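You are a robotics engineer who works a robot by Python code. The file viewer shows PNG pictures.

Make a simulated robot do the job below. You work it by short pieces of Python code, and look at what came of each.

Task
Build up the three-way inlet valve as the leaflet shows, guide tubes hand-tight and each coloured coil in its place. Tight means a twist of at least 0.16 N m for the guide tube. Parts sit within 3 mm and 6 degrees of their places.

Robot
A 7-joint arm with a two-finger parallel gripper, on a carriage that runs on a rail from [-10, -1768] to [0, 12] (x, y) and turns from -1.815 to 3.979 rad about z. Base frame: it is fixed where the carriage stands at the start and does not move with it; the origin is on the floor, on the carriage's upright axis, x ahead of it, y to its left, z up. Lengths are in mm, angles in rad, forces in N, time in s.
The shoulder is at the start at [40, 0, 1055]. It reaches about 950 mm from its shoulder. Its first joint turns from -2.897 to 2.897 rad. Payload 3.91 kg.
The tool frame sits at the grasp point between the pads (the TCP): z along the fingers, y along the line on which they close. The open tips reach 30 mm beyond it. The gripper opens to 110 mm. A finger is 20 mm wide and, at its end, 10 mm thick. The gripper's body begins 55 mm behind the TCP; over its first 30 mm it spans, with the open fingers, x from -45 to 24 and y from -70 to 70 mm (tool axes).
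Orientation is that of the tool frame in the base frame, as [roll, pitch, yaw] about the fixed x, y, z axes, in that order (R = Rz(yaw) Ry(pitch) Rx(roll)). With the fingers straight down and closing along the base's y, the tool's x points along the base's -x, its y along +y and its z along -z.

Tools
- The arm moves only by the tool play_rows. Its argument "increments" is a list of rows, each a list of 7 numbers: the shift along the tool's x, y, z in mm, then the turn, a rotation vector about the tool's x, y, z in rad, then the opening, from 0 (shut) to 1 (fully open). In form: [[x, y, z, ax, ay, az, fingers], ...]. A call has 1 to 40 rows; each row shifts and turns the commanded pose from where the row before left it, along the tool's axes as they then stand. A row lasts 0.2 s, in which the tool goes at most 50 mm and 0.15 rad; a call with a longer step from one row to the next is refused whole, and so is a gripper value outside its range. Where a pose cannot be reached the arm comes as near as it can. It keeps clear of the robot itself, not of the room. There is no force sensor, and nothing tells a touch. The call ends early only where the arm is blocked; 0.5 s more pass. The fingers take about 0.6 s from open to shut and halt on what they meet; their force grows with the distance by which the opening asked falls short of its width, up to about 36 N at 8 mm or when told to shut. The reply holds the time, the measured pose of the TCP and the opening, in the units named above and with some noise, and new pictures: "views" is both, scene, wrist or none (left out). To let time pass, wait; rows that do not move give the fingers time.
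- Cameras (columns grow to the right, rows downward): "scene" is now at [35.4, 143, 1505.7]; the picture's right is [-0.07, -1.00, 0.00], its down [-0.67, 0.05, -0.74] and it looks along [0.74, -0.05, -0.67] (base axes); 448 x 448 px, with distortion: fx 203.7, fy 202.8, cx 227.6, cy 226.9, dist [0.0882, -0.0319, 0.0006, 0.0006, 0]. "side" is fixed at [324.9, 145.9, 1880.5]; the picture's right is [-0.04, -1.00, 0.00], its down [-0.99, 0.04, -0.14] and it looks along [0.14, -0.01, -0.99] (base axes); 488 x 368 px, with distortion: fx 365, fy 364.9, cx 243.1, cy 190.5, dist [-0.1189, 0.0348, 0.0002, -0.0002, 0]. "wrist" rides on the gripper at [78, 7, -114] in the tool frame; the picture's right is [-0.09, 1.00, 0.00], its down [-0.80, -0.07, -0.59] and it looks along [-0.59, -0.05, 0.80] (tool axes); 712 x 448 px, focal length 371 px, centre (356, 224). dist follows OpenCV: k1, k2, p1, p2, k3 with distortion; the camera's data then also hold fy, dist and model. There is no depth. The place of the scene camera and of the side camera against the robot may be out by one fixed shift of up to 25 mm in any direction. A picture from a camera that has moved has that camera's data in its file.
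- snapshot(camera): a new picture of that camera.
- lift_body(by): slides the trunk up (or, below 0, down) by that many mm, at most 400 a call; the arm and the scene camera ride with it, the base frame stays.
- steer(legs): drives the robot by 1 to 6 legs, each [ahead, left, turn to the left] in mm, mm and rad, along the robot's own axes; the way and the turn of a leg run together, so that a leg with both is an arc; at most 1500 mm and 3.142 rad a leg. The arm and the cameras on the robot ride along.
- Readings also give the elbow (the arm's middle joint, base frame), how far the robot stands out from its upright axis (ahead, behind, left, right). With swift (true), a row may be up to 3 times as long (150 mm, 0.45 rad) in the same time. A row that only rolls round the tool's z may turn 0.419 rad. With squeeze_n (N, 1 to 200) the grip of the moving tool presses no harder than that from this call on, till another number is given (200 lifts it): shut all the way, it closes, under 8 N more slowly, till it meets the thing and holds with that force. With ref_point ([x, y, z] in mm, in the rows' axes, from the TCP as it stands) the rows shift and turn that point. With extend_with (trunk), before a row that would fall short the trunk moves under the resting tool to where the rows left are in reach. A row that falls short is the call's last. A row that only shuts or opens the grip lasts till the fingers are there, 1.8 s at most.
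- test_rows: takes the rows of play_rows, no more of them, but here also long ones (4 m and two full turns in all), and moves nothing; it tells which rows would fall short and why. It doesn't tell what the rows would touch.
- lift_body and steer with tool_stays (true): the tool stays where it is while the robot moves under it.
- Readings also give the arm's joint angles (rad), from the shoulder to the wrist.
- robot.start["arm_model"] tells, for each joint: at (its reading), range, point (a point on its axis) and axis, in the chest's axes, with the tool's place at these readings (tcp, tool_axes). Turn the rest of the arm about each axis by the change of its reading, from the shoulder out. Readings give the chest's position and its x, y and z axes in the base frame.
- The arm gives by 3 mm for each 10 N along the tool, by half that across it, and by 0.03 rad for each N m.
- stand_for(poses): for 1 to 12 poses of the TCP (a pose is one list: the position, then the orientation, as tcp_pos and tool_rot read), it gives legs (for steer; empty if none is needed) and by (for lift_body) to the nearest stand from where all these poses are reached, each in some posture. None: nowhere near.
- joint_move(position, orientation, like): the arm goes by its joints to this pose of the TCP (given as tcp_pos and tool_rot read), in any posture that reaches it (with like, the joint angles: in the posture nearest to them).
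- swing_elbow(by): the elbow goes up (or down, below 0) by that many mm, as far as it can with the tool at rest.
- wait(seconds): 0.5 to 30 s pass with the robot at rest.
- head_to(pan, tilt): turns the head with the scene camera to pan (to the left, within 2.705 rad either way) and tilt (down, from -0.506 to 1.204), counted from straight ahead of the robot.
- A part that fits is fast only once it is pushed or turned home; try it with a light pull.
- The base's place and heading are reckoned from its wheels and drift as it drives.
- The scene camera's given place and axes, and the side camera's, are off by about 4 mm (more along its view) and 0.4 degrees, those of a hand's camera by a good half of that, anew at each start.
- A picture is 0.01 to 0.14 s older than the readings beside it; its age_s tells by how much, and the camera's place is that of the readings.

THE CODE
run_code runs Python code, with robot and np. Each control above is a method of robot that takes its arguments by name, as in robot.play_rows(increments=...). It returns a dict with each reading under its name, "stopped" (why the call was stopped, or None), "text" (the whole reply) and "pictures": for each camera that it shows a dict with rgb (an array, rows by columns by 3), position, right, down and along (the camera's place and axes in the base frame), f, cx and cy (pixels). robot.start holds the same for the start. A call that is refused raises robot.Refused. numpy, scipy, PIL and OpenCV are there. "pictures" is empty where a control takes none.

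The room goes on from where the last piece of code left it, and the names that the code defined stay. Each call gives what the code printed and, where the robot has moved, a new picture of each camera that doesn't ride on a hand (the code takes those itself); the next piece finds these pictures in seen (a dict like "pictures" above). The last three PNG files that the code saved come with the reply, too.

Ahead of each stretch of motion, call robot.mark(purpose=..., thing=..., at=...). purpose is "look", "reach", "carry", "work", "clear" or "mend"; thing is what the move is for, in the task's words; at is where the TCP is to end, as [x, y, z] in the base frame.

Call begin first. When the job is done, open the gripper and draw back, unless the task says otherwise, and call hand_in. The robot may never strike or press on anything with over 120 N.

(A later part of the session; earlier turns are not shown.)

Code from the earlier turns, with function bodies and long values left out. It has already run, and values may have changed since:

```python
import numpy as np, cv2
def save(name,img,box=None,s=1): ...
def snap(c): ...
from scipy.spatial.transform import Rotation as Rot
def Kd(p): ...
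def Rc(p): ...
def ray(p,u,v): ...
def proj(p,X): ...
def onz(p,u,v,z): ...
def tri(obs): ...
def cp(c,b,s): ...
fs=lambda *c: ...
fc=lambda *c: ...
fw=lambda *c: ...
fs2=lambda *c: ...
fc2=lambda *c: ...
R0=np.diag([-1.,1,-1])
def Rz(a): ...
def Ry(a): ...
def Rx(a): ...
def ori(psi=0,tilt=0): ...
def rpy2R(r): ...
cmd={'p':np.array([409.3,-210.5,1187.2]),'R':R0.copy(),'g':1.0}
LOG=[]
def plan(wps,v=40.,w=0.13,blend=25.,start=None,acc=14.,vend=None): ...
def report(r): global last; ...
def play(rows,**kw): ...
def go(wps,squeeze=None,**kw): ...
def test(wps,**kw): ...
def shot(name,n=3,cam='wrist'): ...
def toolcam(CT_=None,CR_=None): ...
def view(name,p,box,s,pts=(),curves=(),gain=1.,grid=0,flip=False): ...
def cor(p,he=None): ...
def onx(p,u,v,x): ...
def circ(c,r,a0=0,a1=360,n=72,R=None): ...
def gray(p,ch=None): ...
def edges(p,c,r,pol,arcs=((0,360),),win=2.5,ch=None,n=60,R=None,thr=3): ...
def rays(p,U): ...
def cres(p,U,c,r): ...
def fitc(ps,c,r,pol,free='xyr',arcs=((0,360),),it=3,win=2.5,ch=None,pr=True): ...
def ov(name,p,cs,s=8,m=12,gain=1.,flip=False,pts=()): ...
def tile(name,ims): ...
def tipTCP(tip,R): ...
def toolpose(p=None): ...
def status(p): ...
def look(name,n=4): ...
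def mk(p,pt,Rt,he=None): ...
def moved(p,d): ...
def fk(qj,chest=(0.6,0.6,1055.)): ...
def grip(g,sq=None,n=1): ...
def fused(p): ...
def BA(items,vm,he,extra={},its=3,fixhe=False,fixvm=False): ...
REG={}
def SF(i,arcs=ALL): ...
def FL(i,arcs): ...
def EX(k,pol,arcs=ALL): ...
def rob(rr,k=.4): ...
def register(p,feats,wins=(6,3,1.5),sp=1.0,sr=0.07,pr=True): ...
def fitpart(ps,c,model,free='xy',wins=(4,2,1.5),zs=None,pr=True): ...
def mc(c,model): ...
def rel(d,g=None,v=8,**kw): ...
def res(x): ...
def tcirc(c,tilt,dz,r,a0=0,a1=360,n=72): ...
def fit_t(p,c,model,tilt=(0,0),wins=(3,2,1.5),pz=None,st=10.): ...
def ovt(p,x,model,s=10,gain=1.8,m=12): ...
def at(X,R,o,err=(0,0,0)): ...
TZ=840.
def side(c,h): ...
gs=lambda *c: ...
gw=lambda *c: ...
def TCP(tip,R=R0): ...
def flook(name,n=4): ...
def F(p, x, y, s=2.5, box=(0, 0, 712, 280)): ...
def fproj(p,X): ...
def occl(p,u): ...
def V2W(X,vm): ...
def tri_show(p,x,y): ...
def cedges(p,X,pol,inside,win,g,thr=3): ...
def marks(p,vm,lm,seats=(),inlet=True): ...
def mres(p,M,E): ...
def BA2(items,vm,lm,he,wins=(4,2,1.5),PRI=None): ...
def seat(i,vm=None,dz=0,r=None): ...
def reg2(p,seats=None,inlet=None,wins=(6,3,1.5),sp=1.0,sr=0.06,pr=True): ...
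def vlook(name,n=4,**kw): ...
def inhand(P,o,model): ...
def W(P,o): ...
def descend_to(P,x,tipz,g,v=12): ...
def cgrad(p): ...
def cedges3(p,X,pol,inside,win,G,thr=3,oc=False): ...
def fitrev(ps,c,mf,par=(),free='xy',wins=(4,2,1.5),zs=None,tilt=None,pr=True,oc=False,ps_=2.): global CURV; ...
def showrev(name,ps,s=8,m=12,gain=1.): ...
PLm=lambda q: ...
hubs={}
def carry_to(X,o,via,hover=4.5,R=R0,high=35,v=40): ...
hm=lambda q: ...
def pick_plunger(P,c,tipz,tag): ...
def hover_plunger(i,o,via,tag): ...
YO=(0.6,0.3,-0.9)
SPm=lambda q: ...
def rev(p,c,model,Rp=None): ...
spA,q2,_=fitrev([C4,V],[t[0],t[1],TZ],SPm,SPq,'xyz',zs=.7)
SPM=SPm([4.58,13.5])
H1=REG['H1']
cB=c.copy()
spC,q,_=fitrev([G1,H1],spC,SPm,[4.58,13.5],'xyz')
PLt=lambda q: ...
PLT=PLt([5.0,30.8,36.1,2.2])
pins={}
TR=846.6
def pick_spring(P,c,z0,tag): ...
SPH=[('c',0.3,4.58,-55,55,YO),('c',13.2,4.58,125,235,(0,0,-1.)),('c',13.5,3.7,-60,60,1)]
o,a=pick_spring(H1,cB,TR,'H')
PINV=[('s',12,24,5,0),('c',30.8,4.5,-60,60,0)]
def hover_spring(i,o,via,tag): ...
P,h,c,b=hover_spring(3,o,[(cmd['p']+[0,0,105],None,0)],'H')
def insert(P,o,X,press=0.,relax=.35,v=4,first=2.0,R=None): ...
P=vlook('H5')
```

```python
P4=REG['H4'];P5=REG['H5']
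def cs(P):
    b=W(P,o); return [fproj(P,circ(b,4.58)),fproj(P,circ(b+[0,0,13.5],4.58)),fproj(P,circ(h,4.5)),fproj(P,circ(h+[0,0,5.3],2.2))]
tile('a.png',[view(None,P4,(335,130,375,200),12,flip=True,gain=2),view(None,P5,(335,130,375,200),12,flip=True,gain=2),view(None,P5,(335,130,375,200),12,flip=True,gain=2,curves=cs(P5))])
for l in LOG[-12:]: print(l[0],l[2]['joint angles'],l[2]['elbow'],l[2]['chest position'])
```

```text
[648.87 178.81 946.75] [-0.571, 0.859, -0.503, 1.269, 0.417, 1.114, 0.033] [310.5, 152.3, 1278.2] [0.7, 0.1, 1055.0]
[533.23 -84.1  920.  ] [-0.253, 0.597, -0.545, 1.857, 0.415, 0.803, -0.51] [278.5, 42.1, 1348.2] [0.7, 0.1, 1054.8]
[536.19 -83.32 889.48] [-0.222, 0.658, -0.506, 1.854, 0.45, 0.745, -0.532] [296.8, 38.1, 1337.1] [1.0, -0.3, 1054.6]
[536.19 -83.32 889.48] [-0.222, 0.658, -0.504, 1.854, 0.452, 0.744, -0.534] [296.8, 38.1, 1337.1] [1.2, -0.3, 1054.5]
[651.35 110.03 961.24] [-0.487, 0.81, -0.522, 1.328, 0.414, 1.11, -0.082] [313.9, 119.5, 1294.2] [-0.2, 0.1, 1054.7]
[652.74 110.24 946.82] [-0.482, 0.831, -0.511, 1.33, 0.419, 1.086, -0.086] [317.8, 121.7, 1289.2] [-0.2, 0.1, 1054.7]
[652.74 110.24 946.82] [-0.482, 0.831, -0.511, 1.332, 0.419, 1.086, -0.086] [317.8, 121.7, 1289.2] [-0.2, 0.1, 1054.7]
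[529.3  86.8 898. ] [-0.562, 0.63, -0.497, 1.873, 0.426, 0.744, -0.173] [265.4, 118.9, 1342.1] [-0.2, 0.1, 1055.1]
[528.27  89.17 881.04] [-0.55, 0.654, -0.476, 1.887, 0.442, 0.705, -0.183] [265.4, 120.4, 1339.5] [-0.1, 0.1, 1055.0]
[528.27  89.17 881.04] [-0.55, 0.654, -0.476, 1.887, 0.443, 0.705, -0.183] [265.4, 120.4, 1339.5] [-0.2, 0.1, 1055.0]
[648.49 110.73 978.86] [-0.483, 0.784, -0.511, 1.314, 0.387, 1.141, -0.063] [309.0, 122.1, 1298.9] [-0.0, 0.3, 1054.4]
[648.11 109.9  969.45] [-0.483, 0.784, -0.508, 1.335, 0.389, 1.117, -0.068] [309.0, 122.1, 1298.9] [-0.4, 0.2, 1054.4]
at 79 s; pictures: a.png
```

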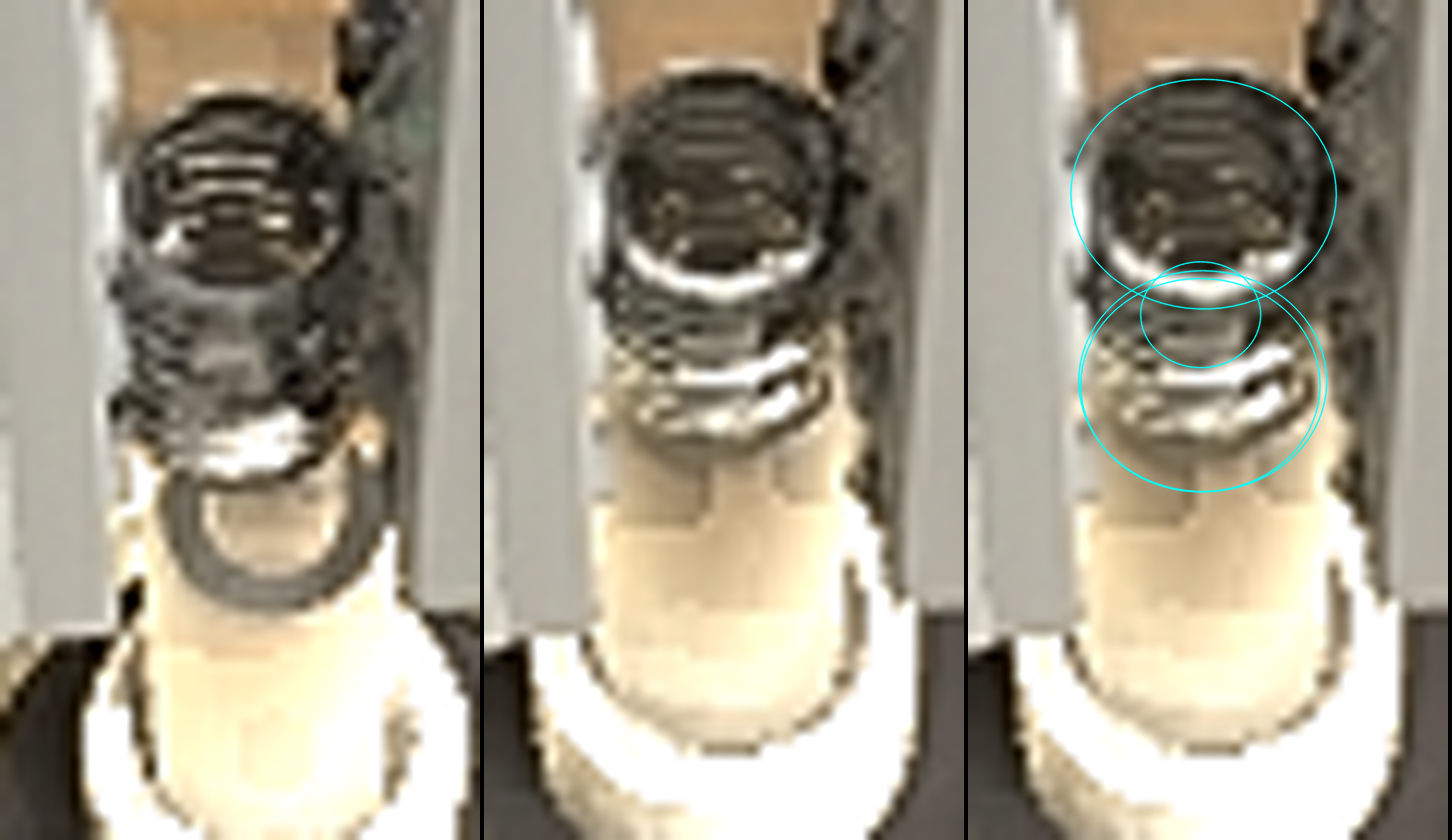

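```python
for P in (P4,P5):
    fitrev(P,hubs[3],[('c',0,5.3,-60,60,1),('c',-8.8,7.9,-70,70,-1)],wins=(2,1.5))
    fitrev(P,np.r_[h[:2],904],[('c',30.8,4.5,-50,50,1)],wins=(4,2))
P5b=vlook('H5b',12)
tile('a.png',[view(None,P4,(335,110,375,195),11,flip=True,gain=1.15),view(None,P5b,(335,110,375,195),11,flip=True,gain=1.15),view(None,REG['H3'],(335,110,375,195),11,flip=True,gain=2.)])
```

```text
rev [649.79 110.44 912.98] tilt [0. 0.] par [] n 26 med 0.37 +- [0.13 0.16]
  rev [649.86 110.89 904.  ] tilt [0. 0.] par [] n 10 med 0.07 +- [0.15 0.25]
  rev [649.79 110.5  912.98] tilt [0. 0.] par [] n 26 med 0.36 +- [0.12 0.16]
  rev [650.7  111.51 904.  ] tilt [0. 0.] par [] n 10 med 0.27 +- [0.17 0.32]
  reg d [-0.29  0.84  0.68  0.01  0.01 -0.03] n 166 med 0.18 tool [646.79 110.95 971.11] -cmd [-1.32  1.05  1.66] rot-cmd [-0.1  -0.22 -0.03]
at 79 s; pictures: a.png
```

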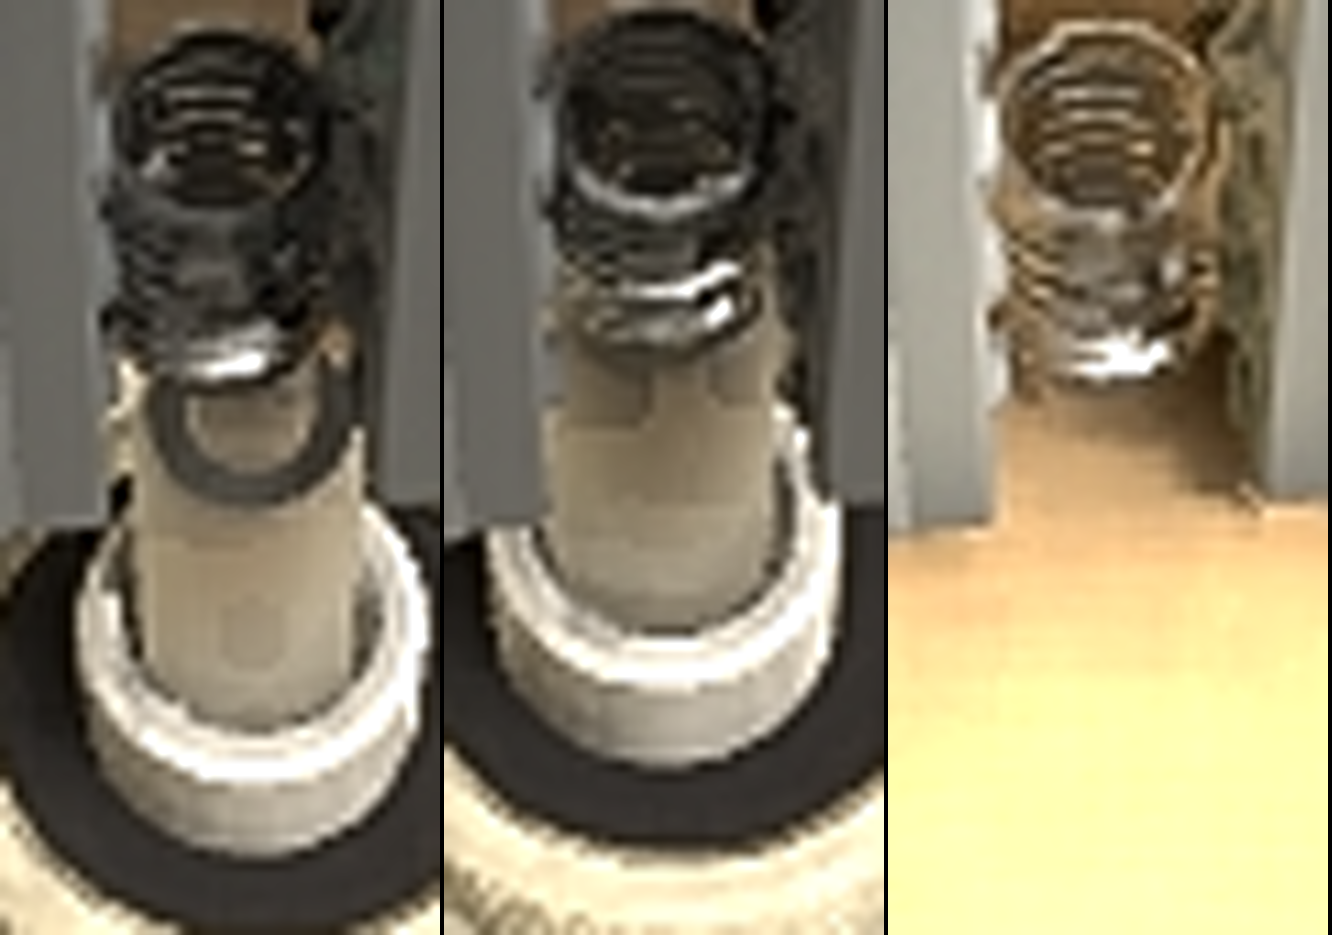

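```python
robot.mark(purpose='mend',thing='spring',at=list(cmd['p']+[0,0,3.5]))
rel([0.2,-0.3,4.0],0,v=3)
P=vlook('H6',8)
fitrev(P,np.r_[h[:2],904],[('c',30.8,4.5,-50,50,1),('s',14,24,5,0)],wins=(3,1.5))
o6=o+[-0.6,0,-2.5]; print('spring bottom',W(P,o6))
def cs(P,o,h):
    b=W(P,o); return [fproj(P,circ(b,4.58)),fproj(P,circ(h,4.5)),fproj(P,circ(h+[0,0,5.3],2.0))]
tile('a.png',[view(None,P,(335,110,375,195),11,flip=True,gain=1.3),view(None,P,(335,110,375,195),11,flip=True,gain=1.3,curves=cs(P,o6,h))])
```

```text
t 80.1 tcp [647.6 110.  972.5] err [-0.71  0.4  -0.95] rot err deg [-0.15 -0.17 -0.03] grip 8.7 q [-0.483, 0.782, -0.506, 1.332, 0.387, 1.124, -0.066] elbow [309.0, 122.1, 1298.9] chest 1054.3  
  reg d [-0.32  0.24 -0.2  -0.02  0.   -0.01] n 167 med 0.18 tool [646.82 111.04 972.22] -cmd [-1.49  1.44 -1.24] rot-cmd [-0.08 -0.08 -0.03]
  rev [649.7  110.91 904.  ] tilt [0. 0.] par [] n 25 med 0.20 +- [0.18 0.1 ]
spring bottom [649.1  111.02 941.16]
at 80 s; pictures: scene, side, a.png
```

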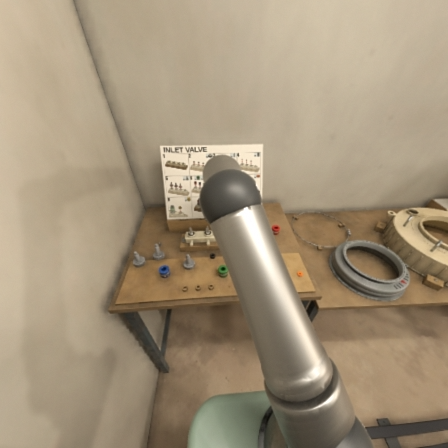

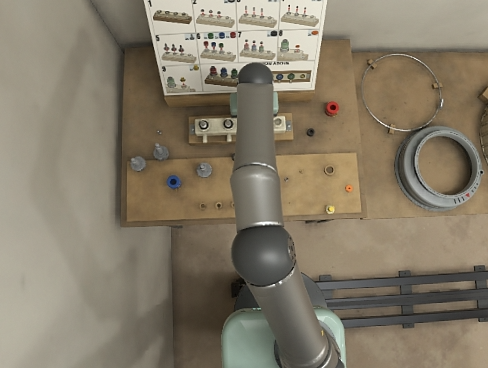

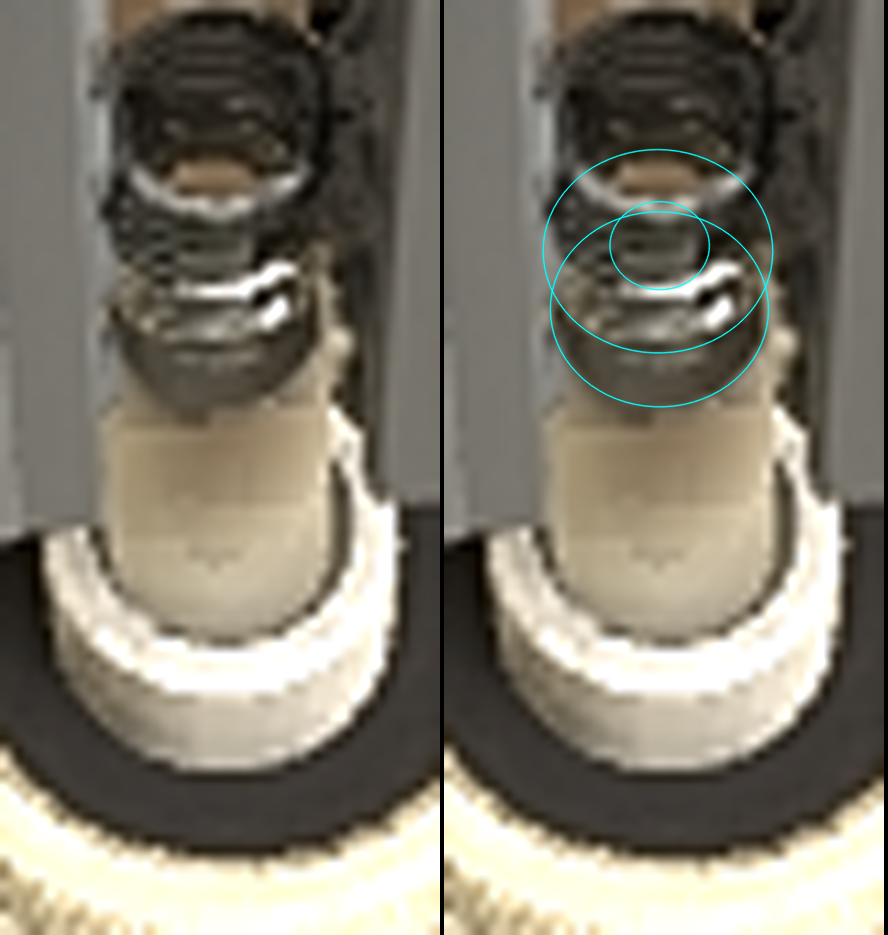

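```python
def trunk(by):
    r=robot.lift_body(by=float(by)); cmd['p']=cmd['p']+[0,0,by]; report(r)
    if r['stopped']: raise RuntimeError('stopped')
robot.mark(purpose='carry',thing='spring',at=list(cmd['p']+[0,0,-5.5]))
trunk(-5.5)
P=vlook('H7',8)
fitrev(P,np.r_[h[:2],904],[('c',30.8,4.5,-50,50,1),('s',14,24,5,0)],wins=(3,1.5))
print('spring bottom',W(P,o6))
tile('a.png',[view(None,P,(335,110,375,195),11,flip=True,gain=1.3),view(None,P,(335,110,375,195),11,flip=True,gain=1.3,curves=cs(P,o6,h))])
```

```text
t 80.9 tcp [648.1 109.1 967. ] err [-0.21 -0.5  -0.95] rot err deg [-0.15 -0.17 -0.03] grip 8.7 q [-0.494, 0.789, -0.529, 1.33, 0.405, 1.129, -0.079] elbow [305.9, 122.3, 1294.1] chest 1049.2  
  reg d [-0.17  0.58  0.45 -0.01  0.01 -0.03] n 166 med 0.19 tool [647.16 110.48 967.37] -cmd [-1.15  0.87 -0.58] rot-cmd [-0.1  -0.07 -0.02]
  rev [649.04 110.6  904.  ] tilt [0. 0.] par [] n 26 med 0.44 +- [0.2  0.11]
spring bottom [649.43 110.44 936.32]
at 81 s; pictures: scene, side, a.png
```

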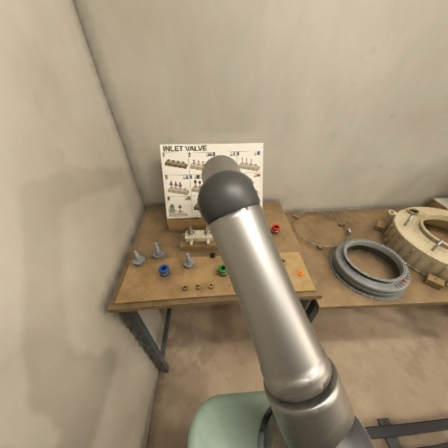

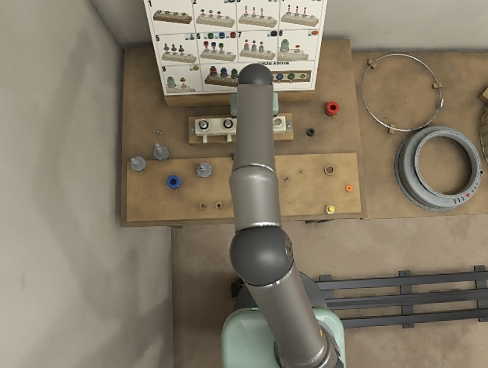

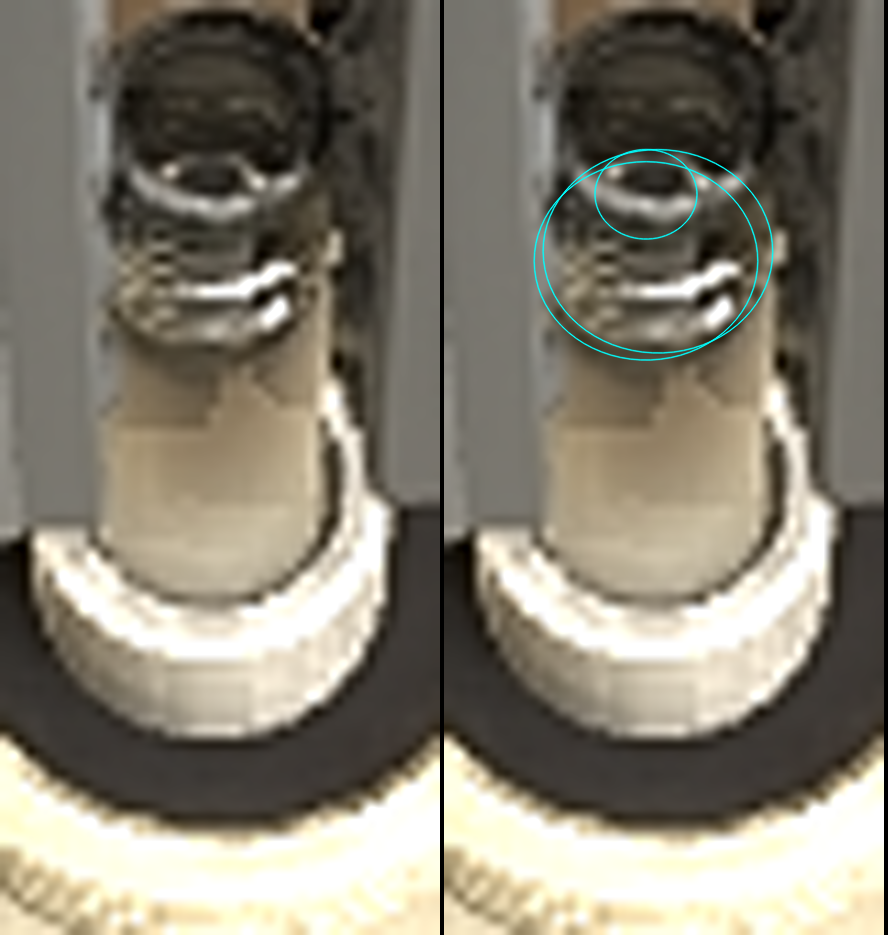

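```python
rel([0.7,0.2,-2.6],0,v=2)
P=vlook('H8',4); print('spring bottom',W(P,o6))
a=view(None,P,(325,110,385,200),9,flip=True,gain=1.3)
robot.mark(purpose='clear',thing='spring',at=list(cmd['p']+[0,0,30]))
grip(0.18)
P=vlook('H9',8)
tile('a.png',[a,view(None,P,(325,110,385,200),9,flip=True,gain=1.3),view(None,P,(325,110,385,200),9,flip=True,gain=1.3,curves=[fproj(P,circ(h+[0,0,z],4.58)) for z in (0,13.5)])])
```

```text
t 81.7 tcp [648.  109.8 965.1] err [-1.01 -0.   -0.25] rot err deg [-0.15 -0.17 -0.03] grip 8.7 q [-0.492, 0.794, -0.527, 1.323, 0.407, 1.129, -0.077] elbow [304.9, 121.7, 1293.3] chest 1049.3  
  reg d [ 0.12  0.15  0.3  -0.02  0.01 -0.01] n 166 med 0.20 tool [648.69 110.83 965.68] -cmd [-0.32  1.02  0.33] rot-cmd [-0.09 -0.1  -0.03]
spring bottom [650.97 110.8  934.62]
t 82.3 tcp [648.3 110.7 965. ] err [-0.71  0.9  -0.35] rot err deg [-0.15 -0.17 -0.03] grip 19.7 q [-0.49, 0.796, -0.527, 1.325, 0.407, 1.127, -0.077] elbow [304.9, 121.7, 1293.3] chest 1049.2  
  reg d [ 0.08  1.06  0.25 -0.01  0.01  0.02] n 165 med 0.17 tool [648.67 110.96 964.61] -cmd [-0.34  1.15 -0.74] rot-cmd [-0.12 -0.05 -0.05]
at 82 s; pictures: scene, side, a.png
```

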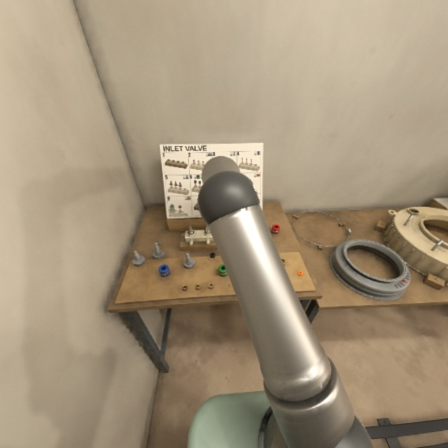

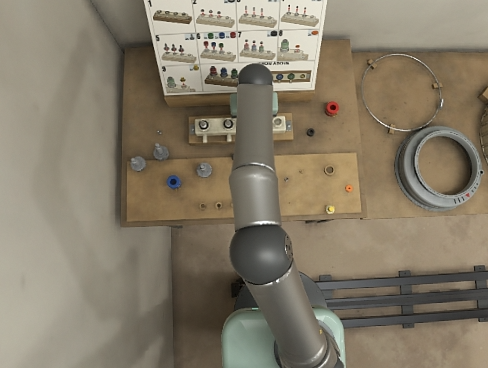

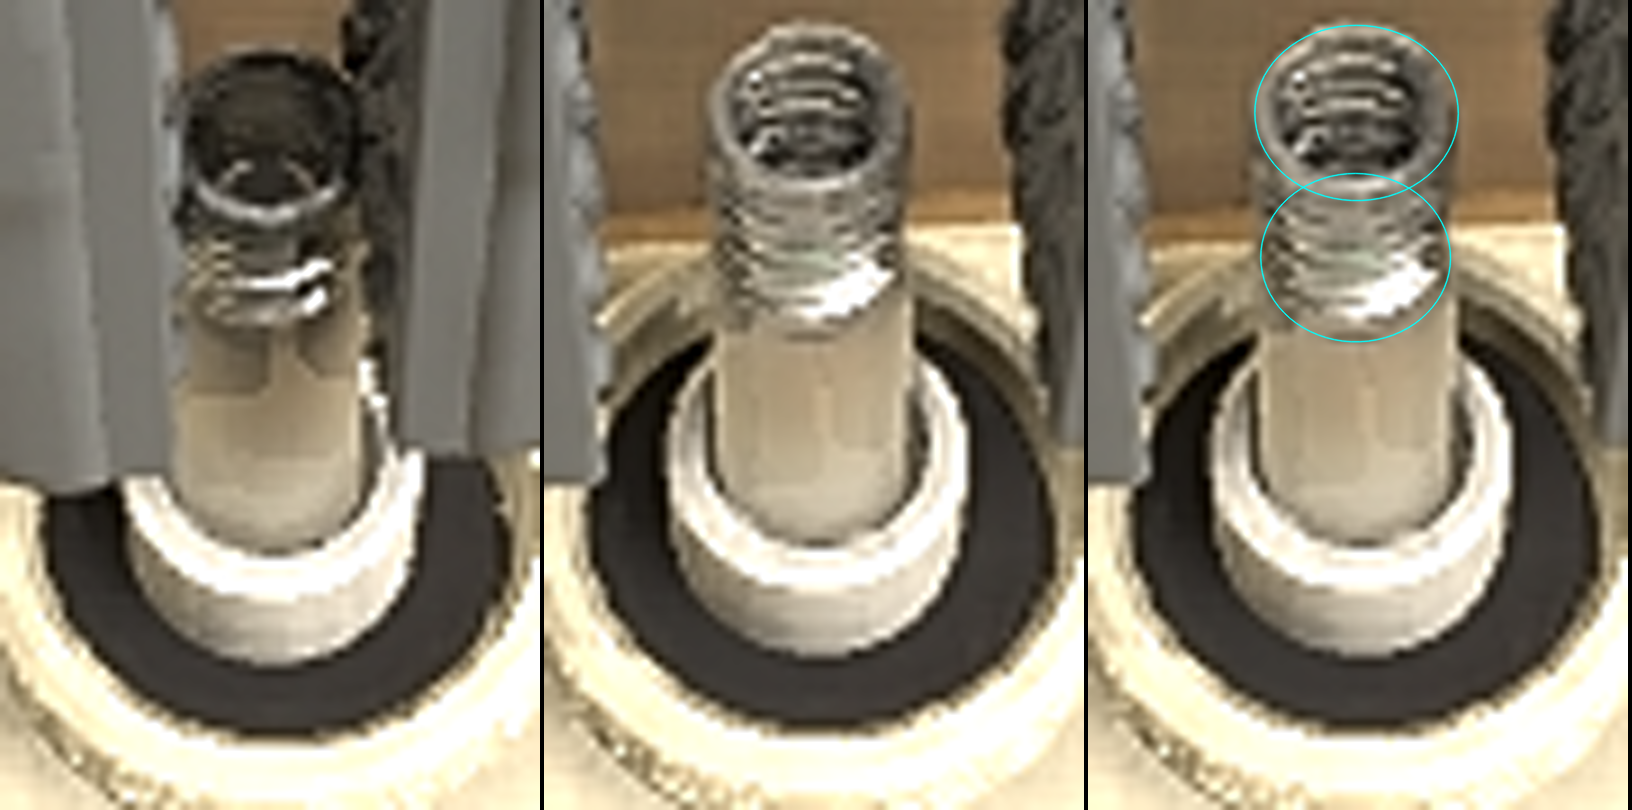

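```python
robot.mark(purpose='reach',thing='spring',at=list(TCP([spC[0],spC[1],TR+4])))
go([(cmd['p']+[0,0,38],None,0.18),(TCP([spC[0]+15,spC[1]+8,945]),ori(0),0.18),(TCP([spC[0],spC[1],905]),ori(0),0.18),(TCP([spC[0],spC[1],868]),ori(0),0.18,14)],blend=20)
P=flook('I1')
c,_,_=fitrev(P,np.r_[spC[:2],TR],SPM,wins=(5,3,1.5)); a0=showrev(None,P,7)
o,a=pick_spring(P,c,TR,'I')
P,h,c,b=hover_spring(2,o,[(cmd['p']+[0,0,70],None,0),(TCP([590,150,972]),None,0)],'I')
tile('a.png',a0+a+b)
```

```text
t 85.0 tcp [496.   20.4 897.6] err [-1.38 -0.25 -0.4 ] rot err deg [-0.15 -0.17 -0.03] grip 19.7 q [-0.473, 0.538, -0.52, 2.016, 0.41, 0.688, -0.307] elbow [249.1, 81.5, 1360.1] chest 1049.4  
  fused-cmd [-1.49  0.55  0.32] [-0.1  -0.13 -0.02]
  rev [498.01  20.44 846.6 ] tilt [0. 0.] par [] n 33 med 0.16 +- [0.11 0.11]
t 85.8 tcp [498.8  20.3 878.7] err [-0.7   0.41 -1.74] rot err deg [-0.15 -0.17 -0.03] grip 19.7 q [-0.445, 0.578, -0.492, 2.014, 0.436, 0.651, -0.332] elbow [261.1, 83.4, 1348.6] chest 1049.4  
  fused-cmd [-1.21  0.3  -0.83] [-0.1  -0.09 -0.  ]
  rev [497.71  20.26 846.6 ] tilt [0. 0.] par [] n 29 med 0.20 +- [0.1  0.11]
in tool [ 0.63  0.13 33.01]
t 86.9 tcp [499.1  20.3 879. ] err [-0.4   0.41 -1.44] rot err deg [-0.15 -0.17 -0.03] grip 8.1 q [-0.445, 0.578, -0.492, 2.012, 0.436, 0.653, -0.332] elbow [260.1, 86.2, 1349.6] chest 1049.4  
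  fused-cmd [-0.84  0.44 -0.51] [-0.09 -0.1   0.01]
  rev [497.76  20.46 846.92] tilt [0. 0.] par [] n 31 med 0.20 +- [0.09 0.14]
in tool [ 0.95  0.18 33.  ]
t 89.8 tcp [650.8 179.5 977.4] err [-0.37  1.34 -1.  ] rot err deg [-0.15 -0.17 -0.03] grip 8.0 q [-0.571, 0.824, -0.513, 1.222, 0.396, 1.192, 0.052] elbow [305.3, 146.0, 1284.2] chest 1049.1  
  reg d [-0.22  0.67  0.08  0.01  0.02 -0.02] n 164 med 0.15 tool [649.95 180.3  977.88] -cmd [-1.22  2.14 -0.52] rot-cmd [-0.09 -0.08 -0.04]
  rev [649.76 178.43 904.1 ] tilt [0. 0.] par [] n 27 med 0.22 +- [0.14 0.11]
  rev [649.04 180.61 944.87] tilt [0. 0.] par [] n 21 med 0.43 +- [0.13 0.21]
model [649.05 180.42 944.87] pin [649.76 178.43 934.9 ] prior [649.72 178.34 934.9 ]
at 90 s; pictures: scene, side, a.png
```

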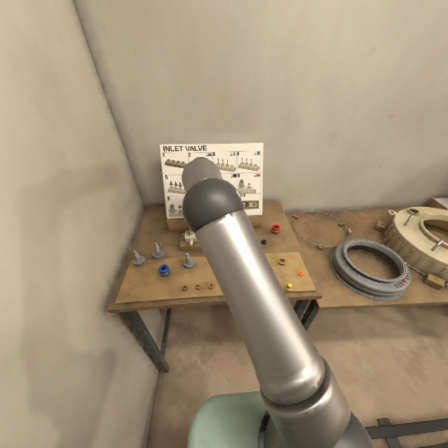

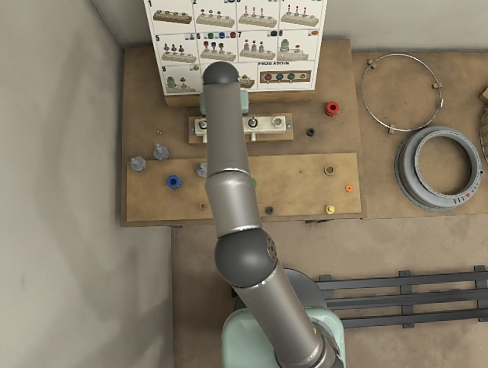

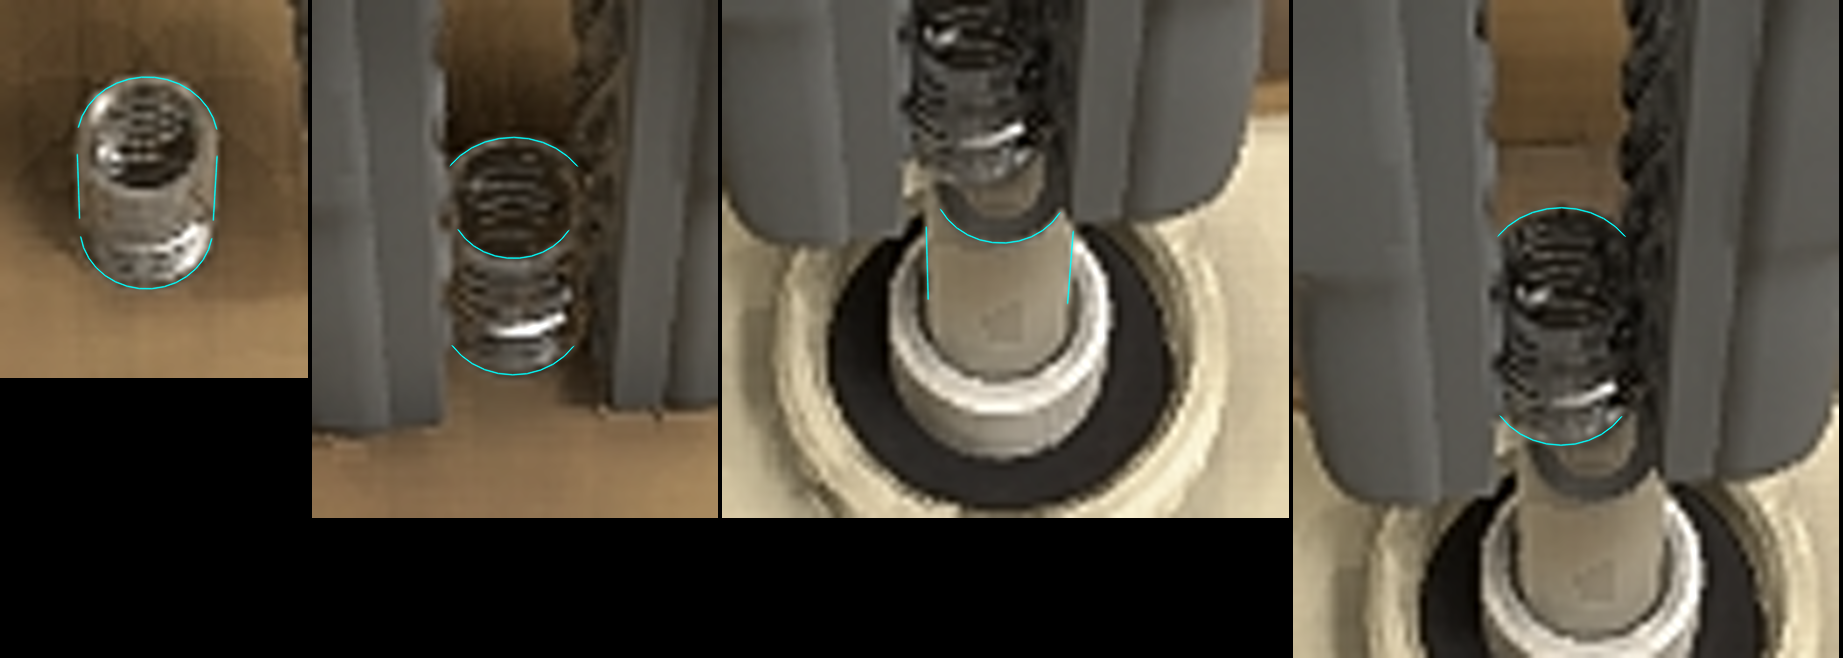

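```python
def rebase(dp,dr=(0,0,0)):
    cmd['p']=cmd['p']+np.array(dp,float); cmd['R']=Rot.from_rotvec(np.radians(dr)).as_matrix()@cmd['R']
rebase([-1.0,0.8,0],[-0.08,-0.1,-0.02])
def align(P,o,X,tag,tol=.55,gain=.9,nmax=2,**kw):
    for k in range(nmax):
        d=np.array(X,float)-W(P,o)
        if k and np.hypot(d[0],d[1])<tol: break
        d[:2]*=gain
        if k: d[2]=min(d[2],0)*.5
        print('  step',d); rel(d,v=3)
        P=vlook(tag+'al%d'%k,**kw); print('  off',W(P,o)-X)
    return P
o[1]=0.05
P=align(P,o,h+[0.15,0,6.8],'I')
hh,_,_=fitrev(P,h-[0,0,30.8],PINV,wins=(2,1.5))
tile('a.png',[view(None,P,(335,110,375,195),9,flip=True,gain=1.3),view(None,P,(335,110,375,195),9,flip=True,gain=1.3,curves=cs(P,o,h))])
```

```text
step [ 0.78 -1.68 -3.18]
t 90.4 tcp [651.4 178.8 974.2] err [ 0.45  1.53 -1.03] rot err deg [-0.07 -0.07 -0.01] grip 8.0 q [-0.565, 0.829, -0.511, 1.223, 0.398, 1.185, 0.049] elbow [305.9, 148.0, 1284.5] chest 1049.0  
  reg d [-0.4   0.54 -0.21  0.01  0.02  0.01] n 165 med 0.18 tool [651.01 178.16 974.31] -cmd [ 0.07  0.89 -0.92] rot-cmd [ 0.01 -0.02 -0.03]
  off [ 0.22 -0.25 -0.4 ]
  rev [649.69 178.36 904.1 ] tilt [0. 0.] par [] n 26 med 0.18 +- [0.14 0.1 ]
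at 90 s; pictures: scene, side, a.png
```

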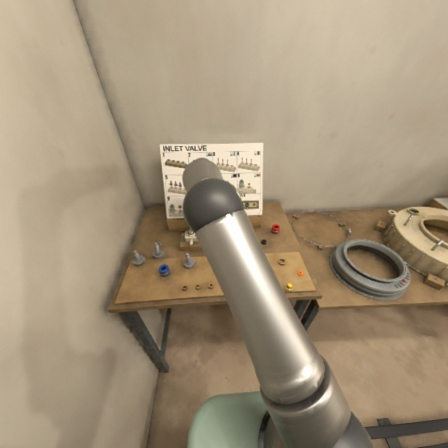

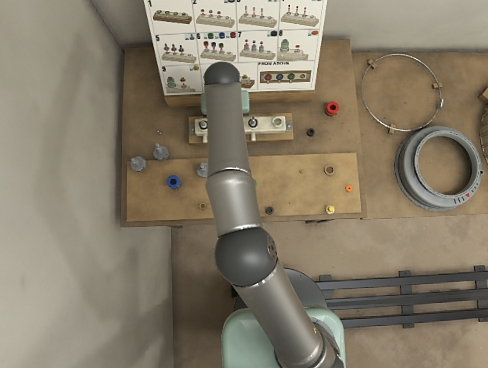

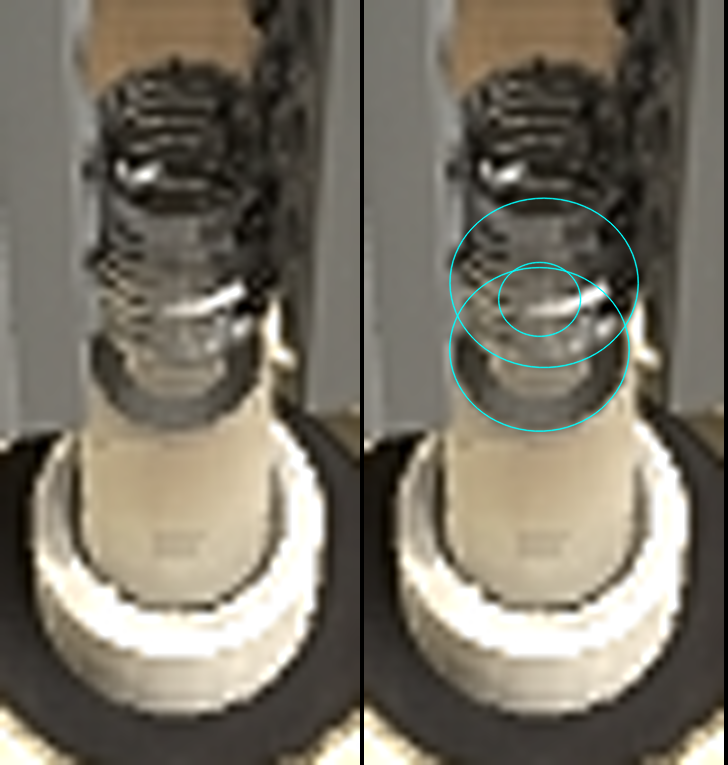

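```python
rel([0.1,0.1,-6.9],0,v=2.5)
P=vlook('I5'); print('spring bottom',W(P,o))
tile('a.png',[view(None,P,(335,110,375,195),9,flip=True,gain=1.3),view(None,P,(335,110,375,195),9,flip=True,gain=1.3,curves=cs(P,o,h))])
```

```text
t 91.4 tcp [650.9 177.4 965.7] err [-0.15  0.03 -2.63] rot err deg [-0.07 -0.07 -0.01] grip 8.0 q [-0.567, 0.834, -0.508, 1.234, 0.4, 1.169, 0.045] elbow [307.2, 151.6, 1281.6] chest 1049.1  
  reg d [-0.36  0.29  0.13  0.02  0.02 -0.04] n 164 med 0.19 tool [650.3  178.16 967.04] -cmd [-0.74  0.79 -1.29] rot-cmd [-0.01 -0.02  0.  ]
spring bottom [649.42 178.16 934.03]
at 91 s; pictures: scene, side, a.png
```

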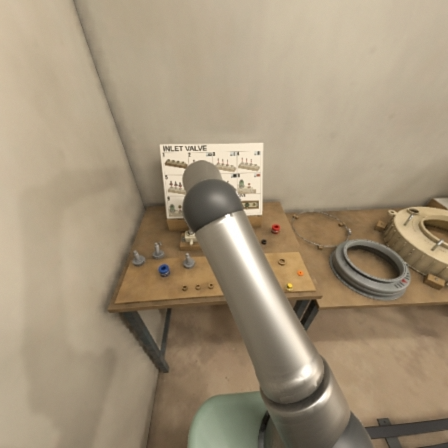

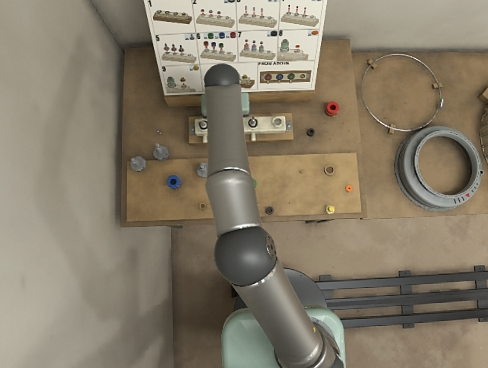

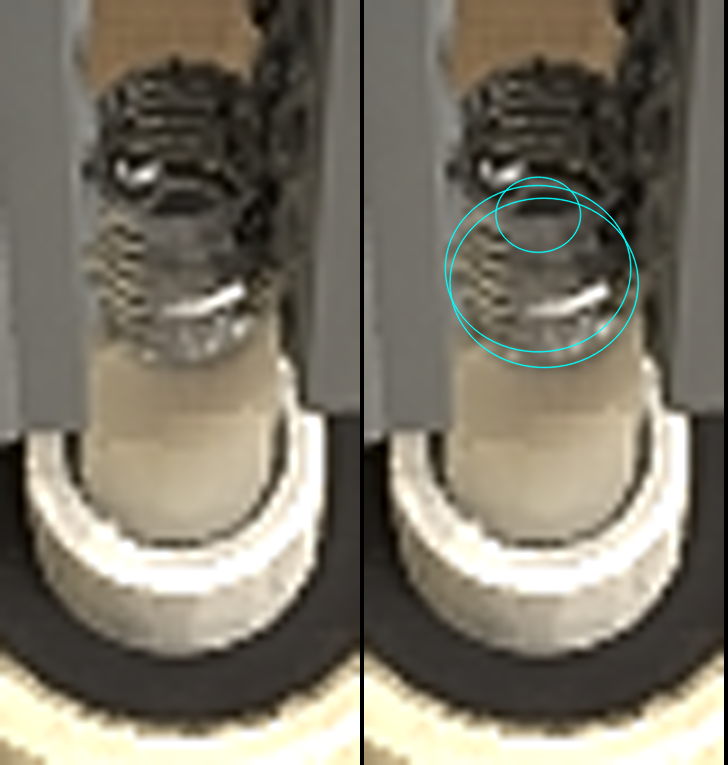

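```python
robot.mark(purpose='clear',thing='spring',at=list(cmd['p']+[0,0,30]))
grip(0.18)
P=vlook('I6'); a1=view(None,P,(325,110,385,200),6,flip=True,gain=1.2)
robot.mark(purpose='reach',thing='spring',at=list(TCP([spA[0],spA[1],TZ+4])))
go([(cmd['p']+[0,0,42],None,0.18),(TCP([spA[0],spA[1]-15,965]),ori(0),0.18),(TCP([spA[0],spA[1],920]),ori(0),0.18),(TCP([spA[0],spA[1],862]),ori(0),0.18,14)],blend=20)
P=flook('J1')
c,_,_=fitrev(P,np.r_[spA[:2],TZ+.2],SPM,wins=(5,3,1.5)); a0=showrev(None,P,7)
tile('b.png',[a1]+a0)
view('a.png',P,(0,0,712,280),2.5,flip=True);
```

```text
t 92.0 tcp [650.  177.9 965.2] err [-1.05  0.53 -3.13] rot err deg [-0.07 -0.07 -0.01] grip 20.3 q [-0.565, 0.834, -0.506, 1.236, 0.4, 1.166, 0.045] elbow [305.0, 148.4, 1277.3] chest 1049.0  
  reg d [-0.15  0.48 -0.44  0.01  0.02  0.01] n 164 med 0.16 tool [650.33 178.17 965.9 ] -cmd [-0.72  0.8  -2.43] rot-cmd [ 0.01 -0.   -0.01]
t 95.1 tcp [658.3 384.3 891.1] err [ 2.08  1.02 -0.9 ] rot err deg [-0.15 -0.17 -0.03] grip 20.3 q [-0.686, 1.232, -0.447, 0.621, 0.429, 1.342, 0.424] elbow [339.1, 218.6, 1144.6] chest 1049.7  
  fused-cmd [ 0.9   0.57 -0.44] [-0.09 -0.15  0.03]
  rev [656.35 383.72 840.2 ] tilt [0. 0.] par [] n 33 med 0.18 +- [0.1  0.11]
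at 95 s; pictures: scene, side, b.png, a.png
```

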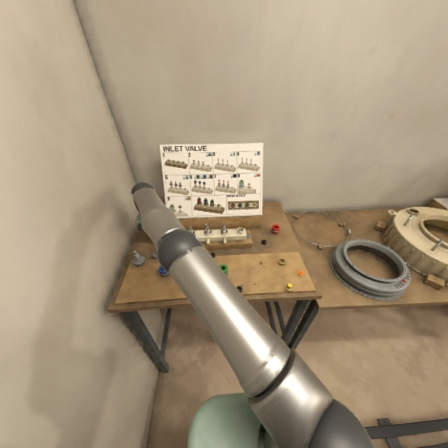

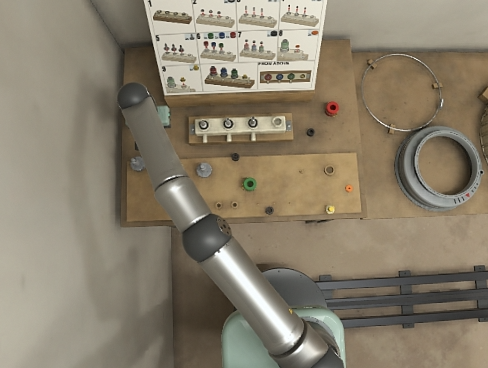

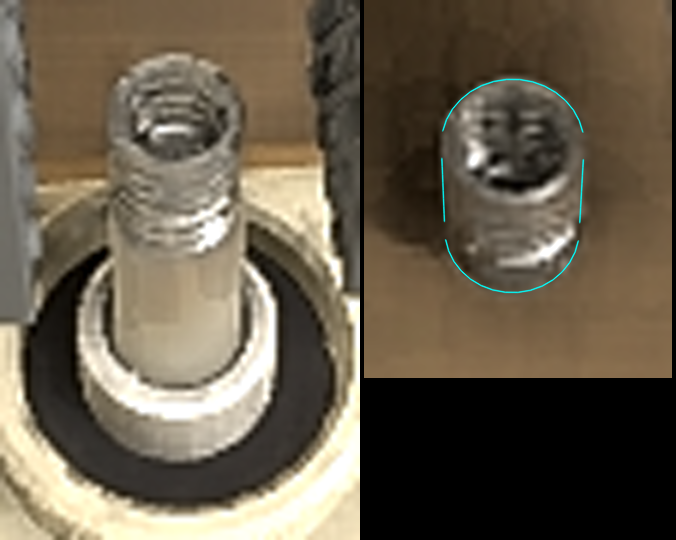

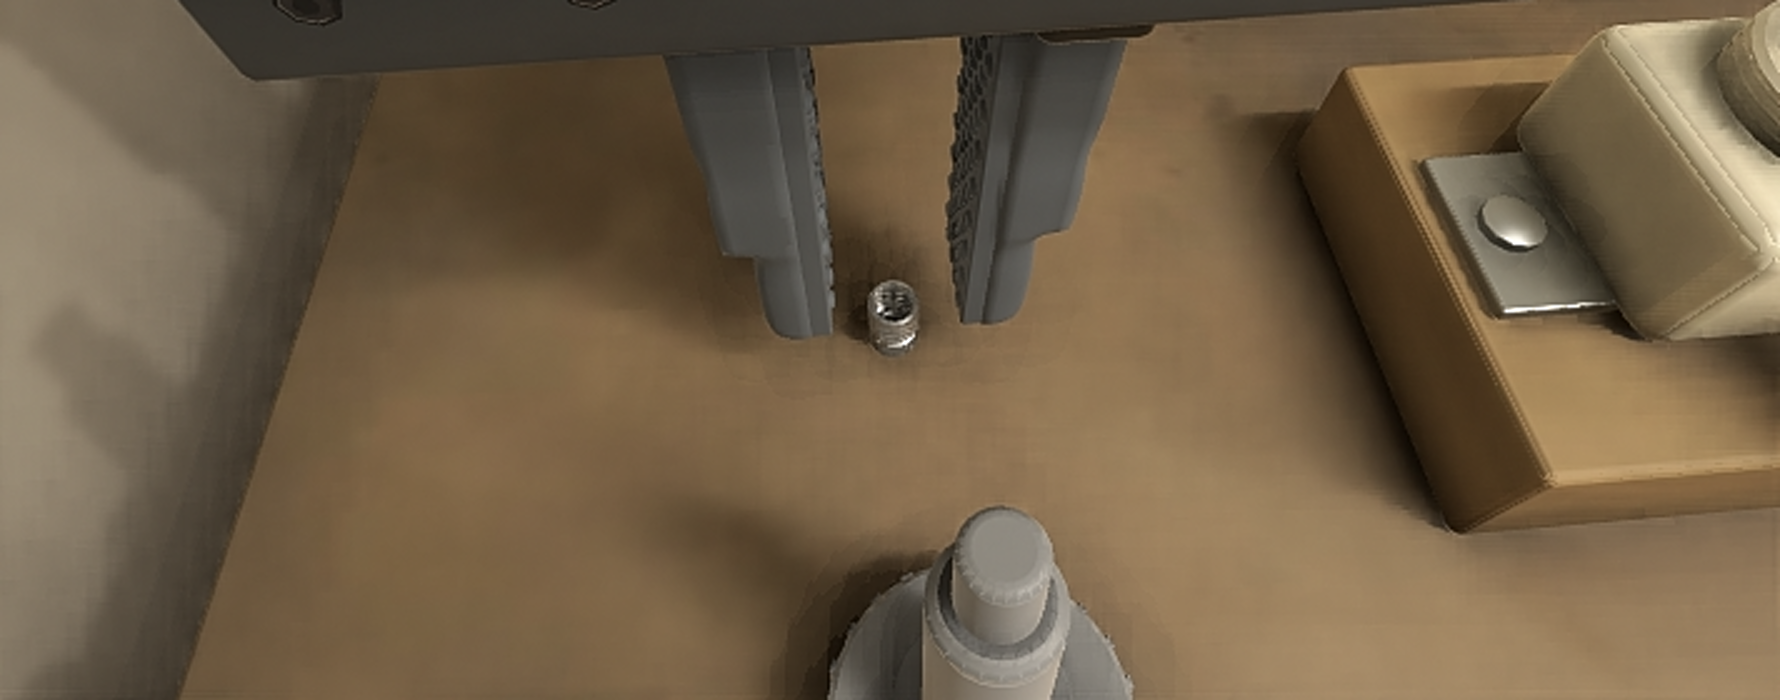

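```python
o,a=pick_spring(P,c,TZ+.2,'J')
P,h,c,b=hover_spring(1,o,[(cmd['p']+[0,0,110],None,0)],'J')
o[1]=o[1]*.5
P=align(P,o,h+[0.2,0,6.9],'J')
tile('a.png',a+b+[view(None,P,(335,110,375,195),7,flip=True,gain=1.3,curves=cs(P,o,h))])
```

```text
t 96.0 tcp [655.6 382.8 872.9] err [ 0.15 -0.35 -1.52] rot err deg [-0.15 -0.17 -0.03] grip 20.3 q [-0.691, 1.243, -0.44, 0.653, 0.429, 1.302, 0.419] elbow [333.2, 224.8, 1136.5] chest 1049.7  
  fused-cmd [-0.07 -0.02 -1.41] [-0.12 -0.12 -0.  ]
  rev [655.97 383.52 840.2 ] tilt [0. 0.] par [] n 24 med 0.11 +- [0.1  0.12]
in tool [-0.53  0.46 32.81]
t 96.9 tcp [656.2 383.2 873.2] err [ 0.75  0.05 -1.22] rot err deg [-0.15 -0.17 -0.03] grip 8.8 q [-0.691, 1.243, -0.44, 0.653, 0.429, 1.304, 0.419] elbow [333.7, 223.0, 1138.3] chest 1049.7  
  fused-cmd [-0.14  0.02 -1.29] [-0.09 -0.08  0.01]
  rev [655.79 383.36 840.32] tilt [0. 0.] par [] n 22 med 0.19 +- [0.11 0.16]
in tool [-0.44  0.24 32.81]
t 99.4 tcp [650.5 244.8 978.2] err [ 0.08 -1.39 -0.21] rot err deg [-0.15 -0.17 -0.03] grip 8.7 q [-0.641, 0.89, -0.511, 1.096, 0.41, 1.25, 0.164] elbow [305.0, 173.4, 1265.4] chest 1050.0  
  reg d [ 0.31 -0.16  0.25  0.02  0.01 -0.06] n 122 med 0.18 tool [650.26 246.21 978.39] -cmd [-0.17  0.02 -0.02] rot-cmd [-0.06 -0.07 -0.03]
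  rev [650.49 246.57 904.3 ] tilt [0. 0.] par [] n 27 med 0.15 +- [0.14 0.11]
  rev [650.4  246.48 945.58] tilt [0. 0.] par [] n 21 med 0.47 +- [0.13 0.18]
model [650.74 246.42 945.58] pin [650.49 246.57 935.1 ] prior [650.36 246.43 935.1 ]
  step [-0.04  0.24 -3.58]
t 100.1 tcp [651.6 245.4 973.8] err [ 1.22 -1.03 -1.03] rot err deg [-0.15 -0.17 -0.03] grip 8.7 q [-0.639, 0.895, -0.51, 1.096, 0.412, 1.243, 0.164] elbow [305.5, 173.7, 1262.1] chest 1050.0  
  reg d [-0.22  0.55 -0.44  0.01  0.02 -0.02] n 121 med 0.18 tool [650.78 246.89 974.11] -cmd [ 0.39  0.45 -0.71] rot-cmd [-0.05 -0.12 -0.05]
  off [ 0.6   0.41 -0.7 ]
  step [-0.54 -0.37  0.  ]
t 100.7 tcp [650.4 245.3 974. ] err [ 0.55 -0.76 -0.83] rot err deg [-0.15 -0.17 -0.03] grip 8.7 q [-0.641, 0.892, -0.51, 1.105, 0.412, 1.239, 0.162] elbow [305.7, 174.7, 1265.3] chest 1050.0  
  reg d [ 0.11  0.11 -0.19  0.01  0.01 -0.03] n 122 med 0.18 tool [649.53 246.35 973.99] -cmd [-0.31  0.29 -0.84] rot-cmd [-0.08 -0.08 -0.03]
  off [-0.67 -0.14 -0.82]
at 101 s; pictures: scene, side, a.png
```

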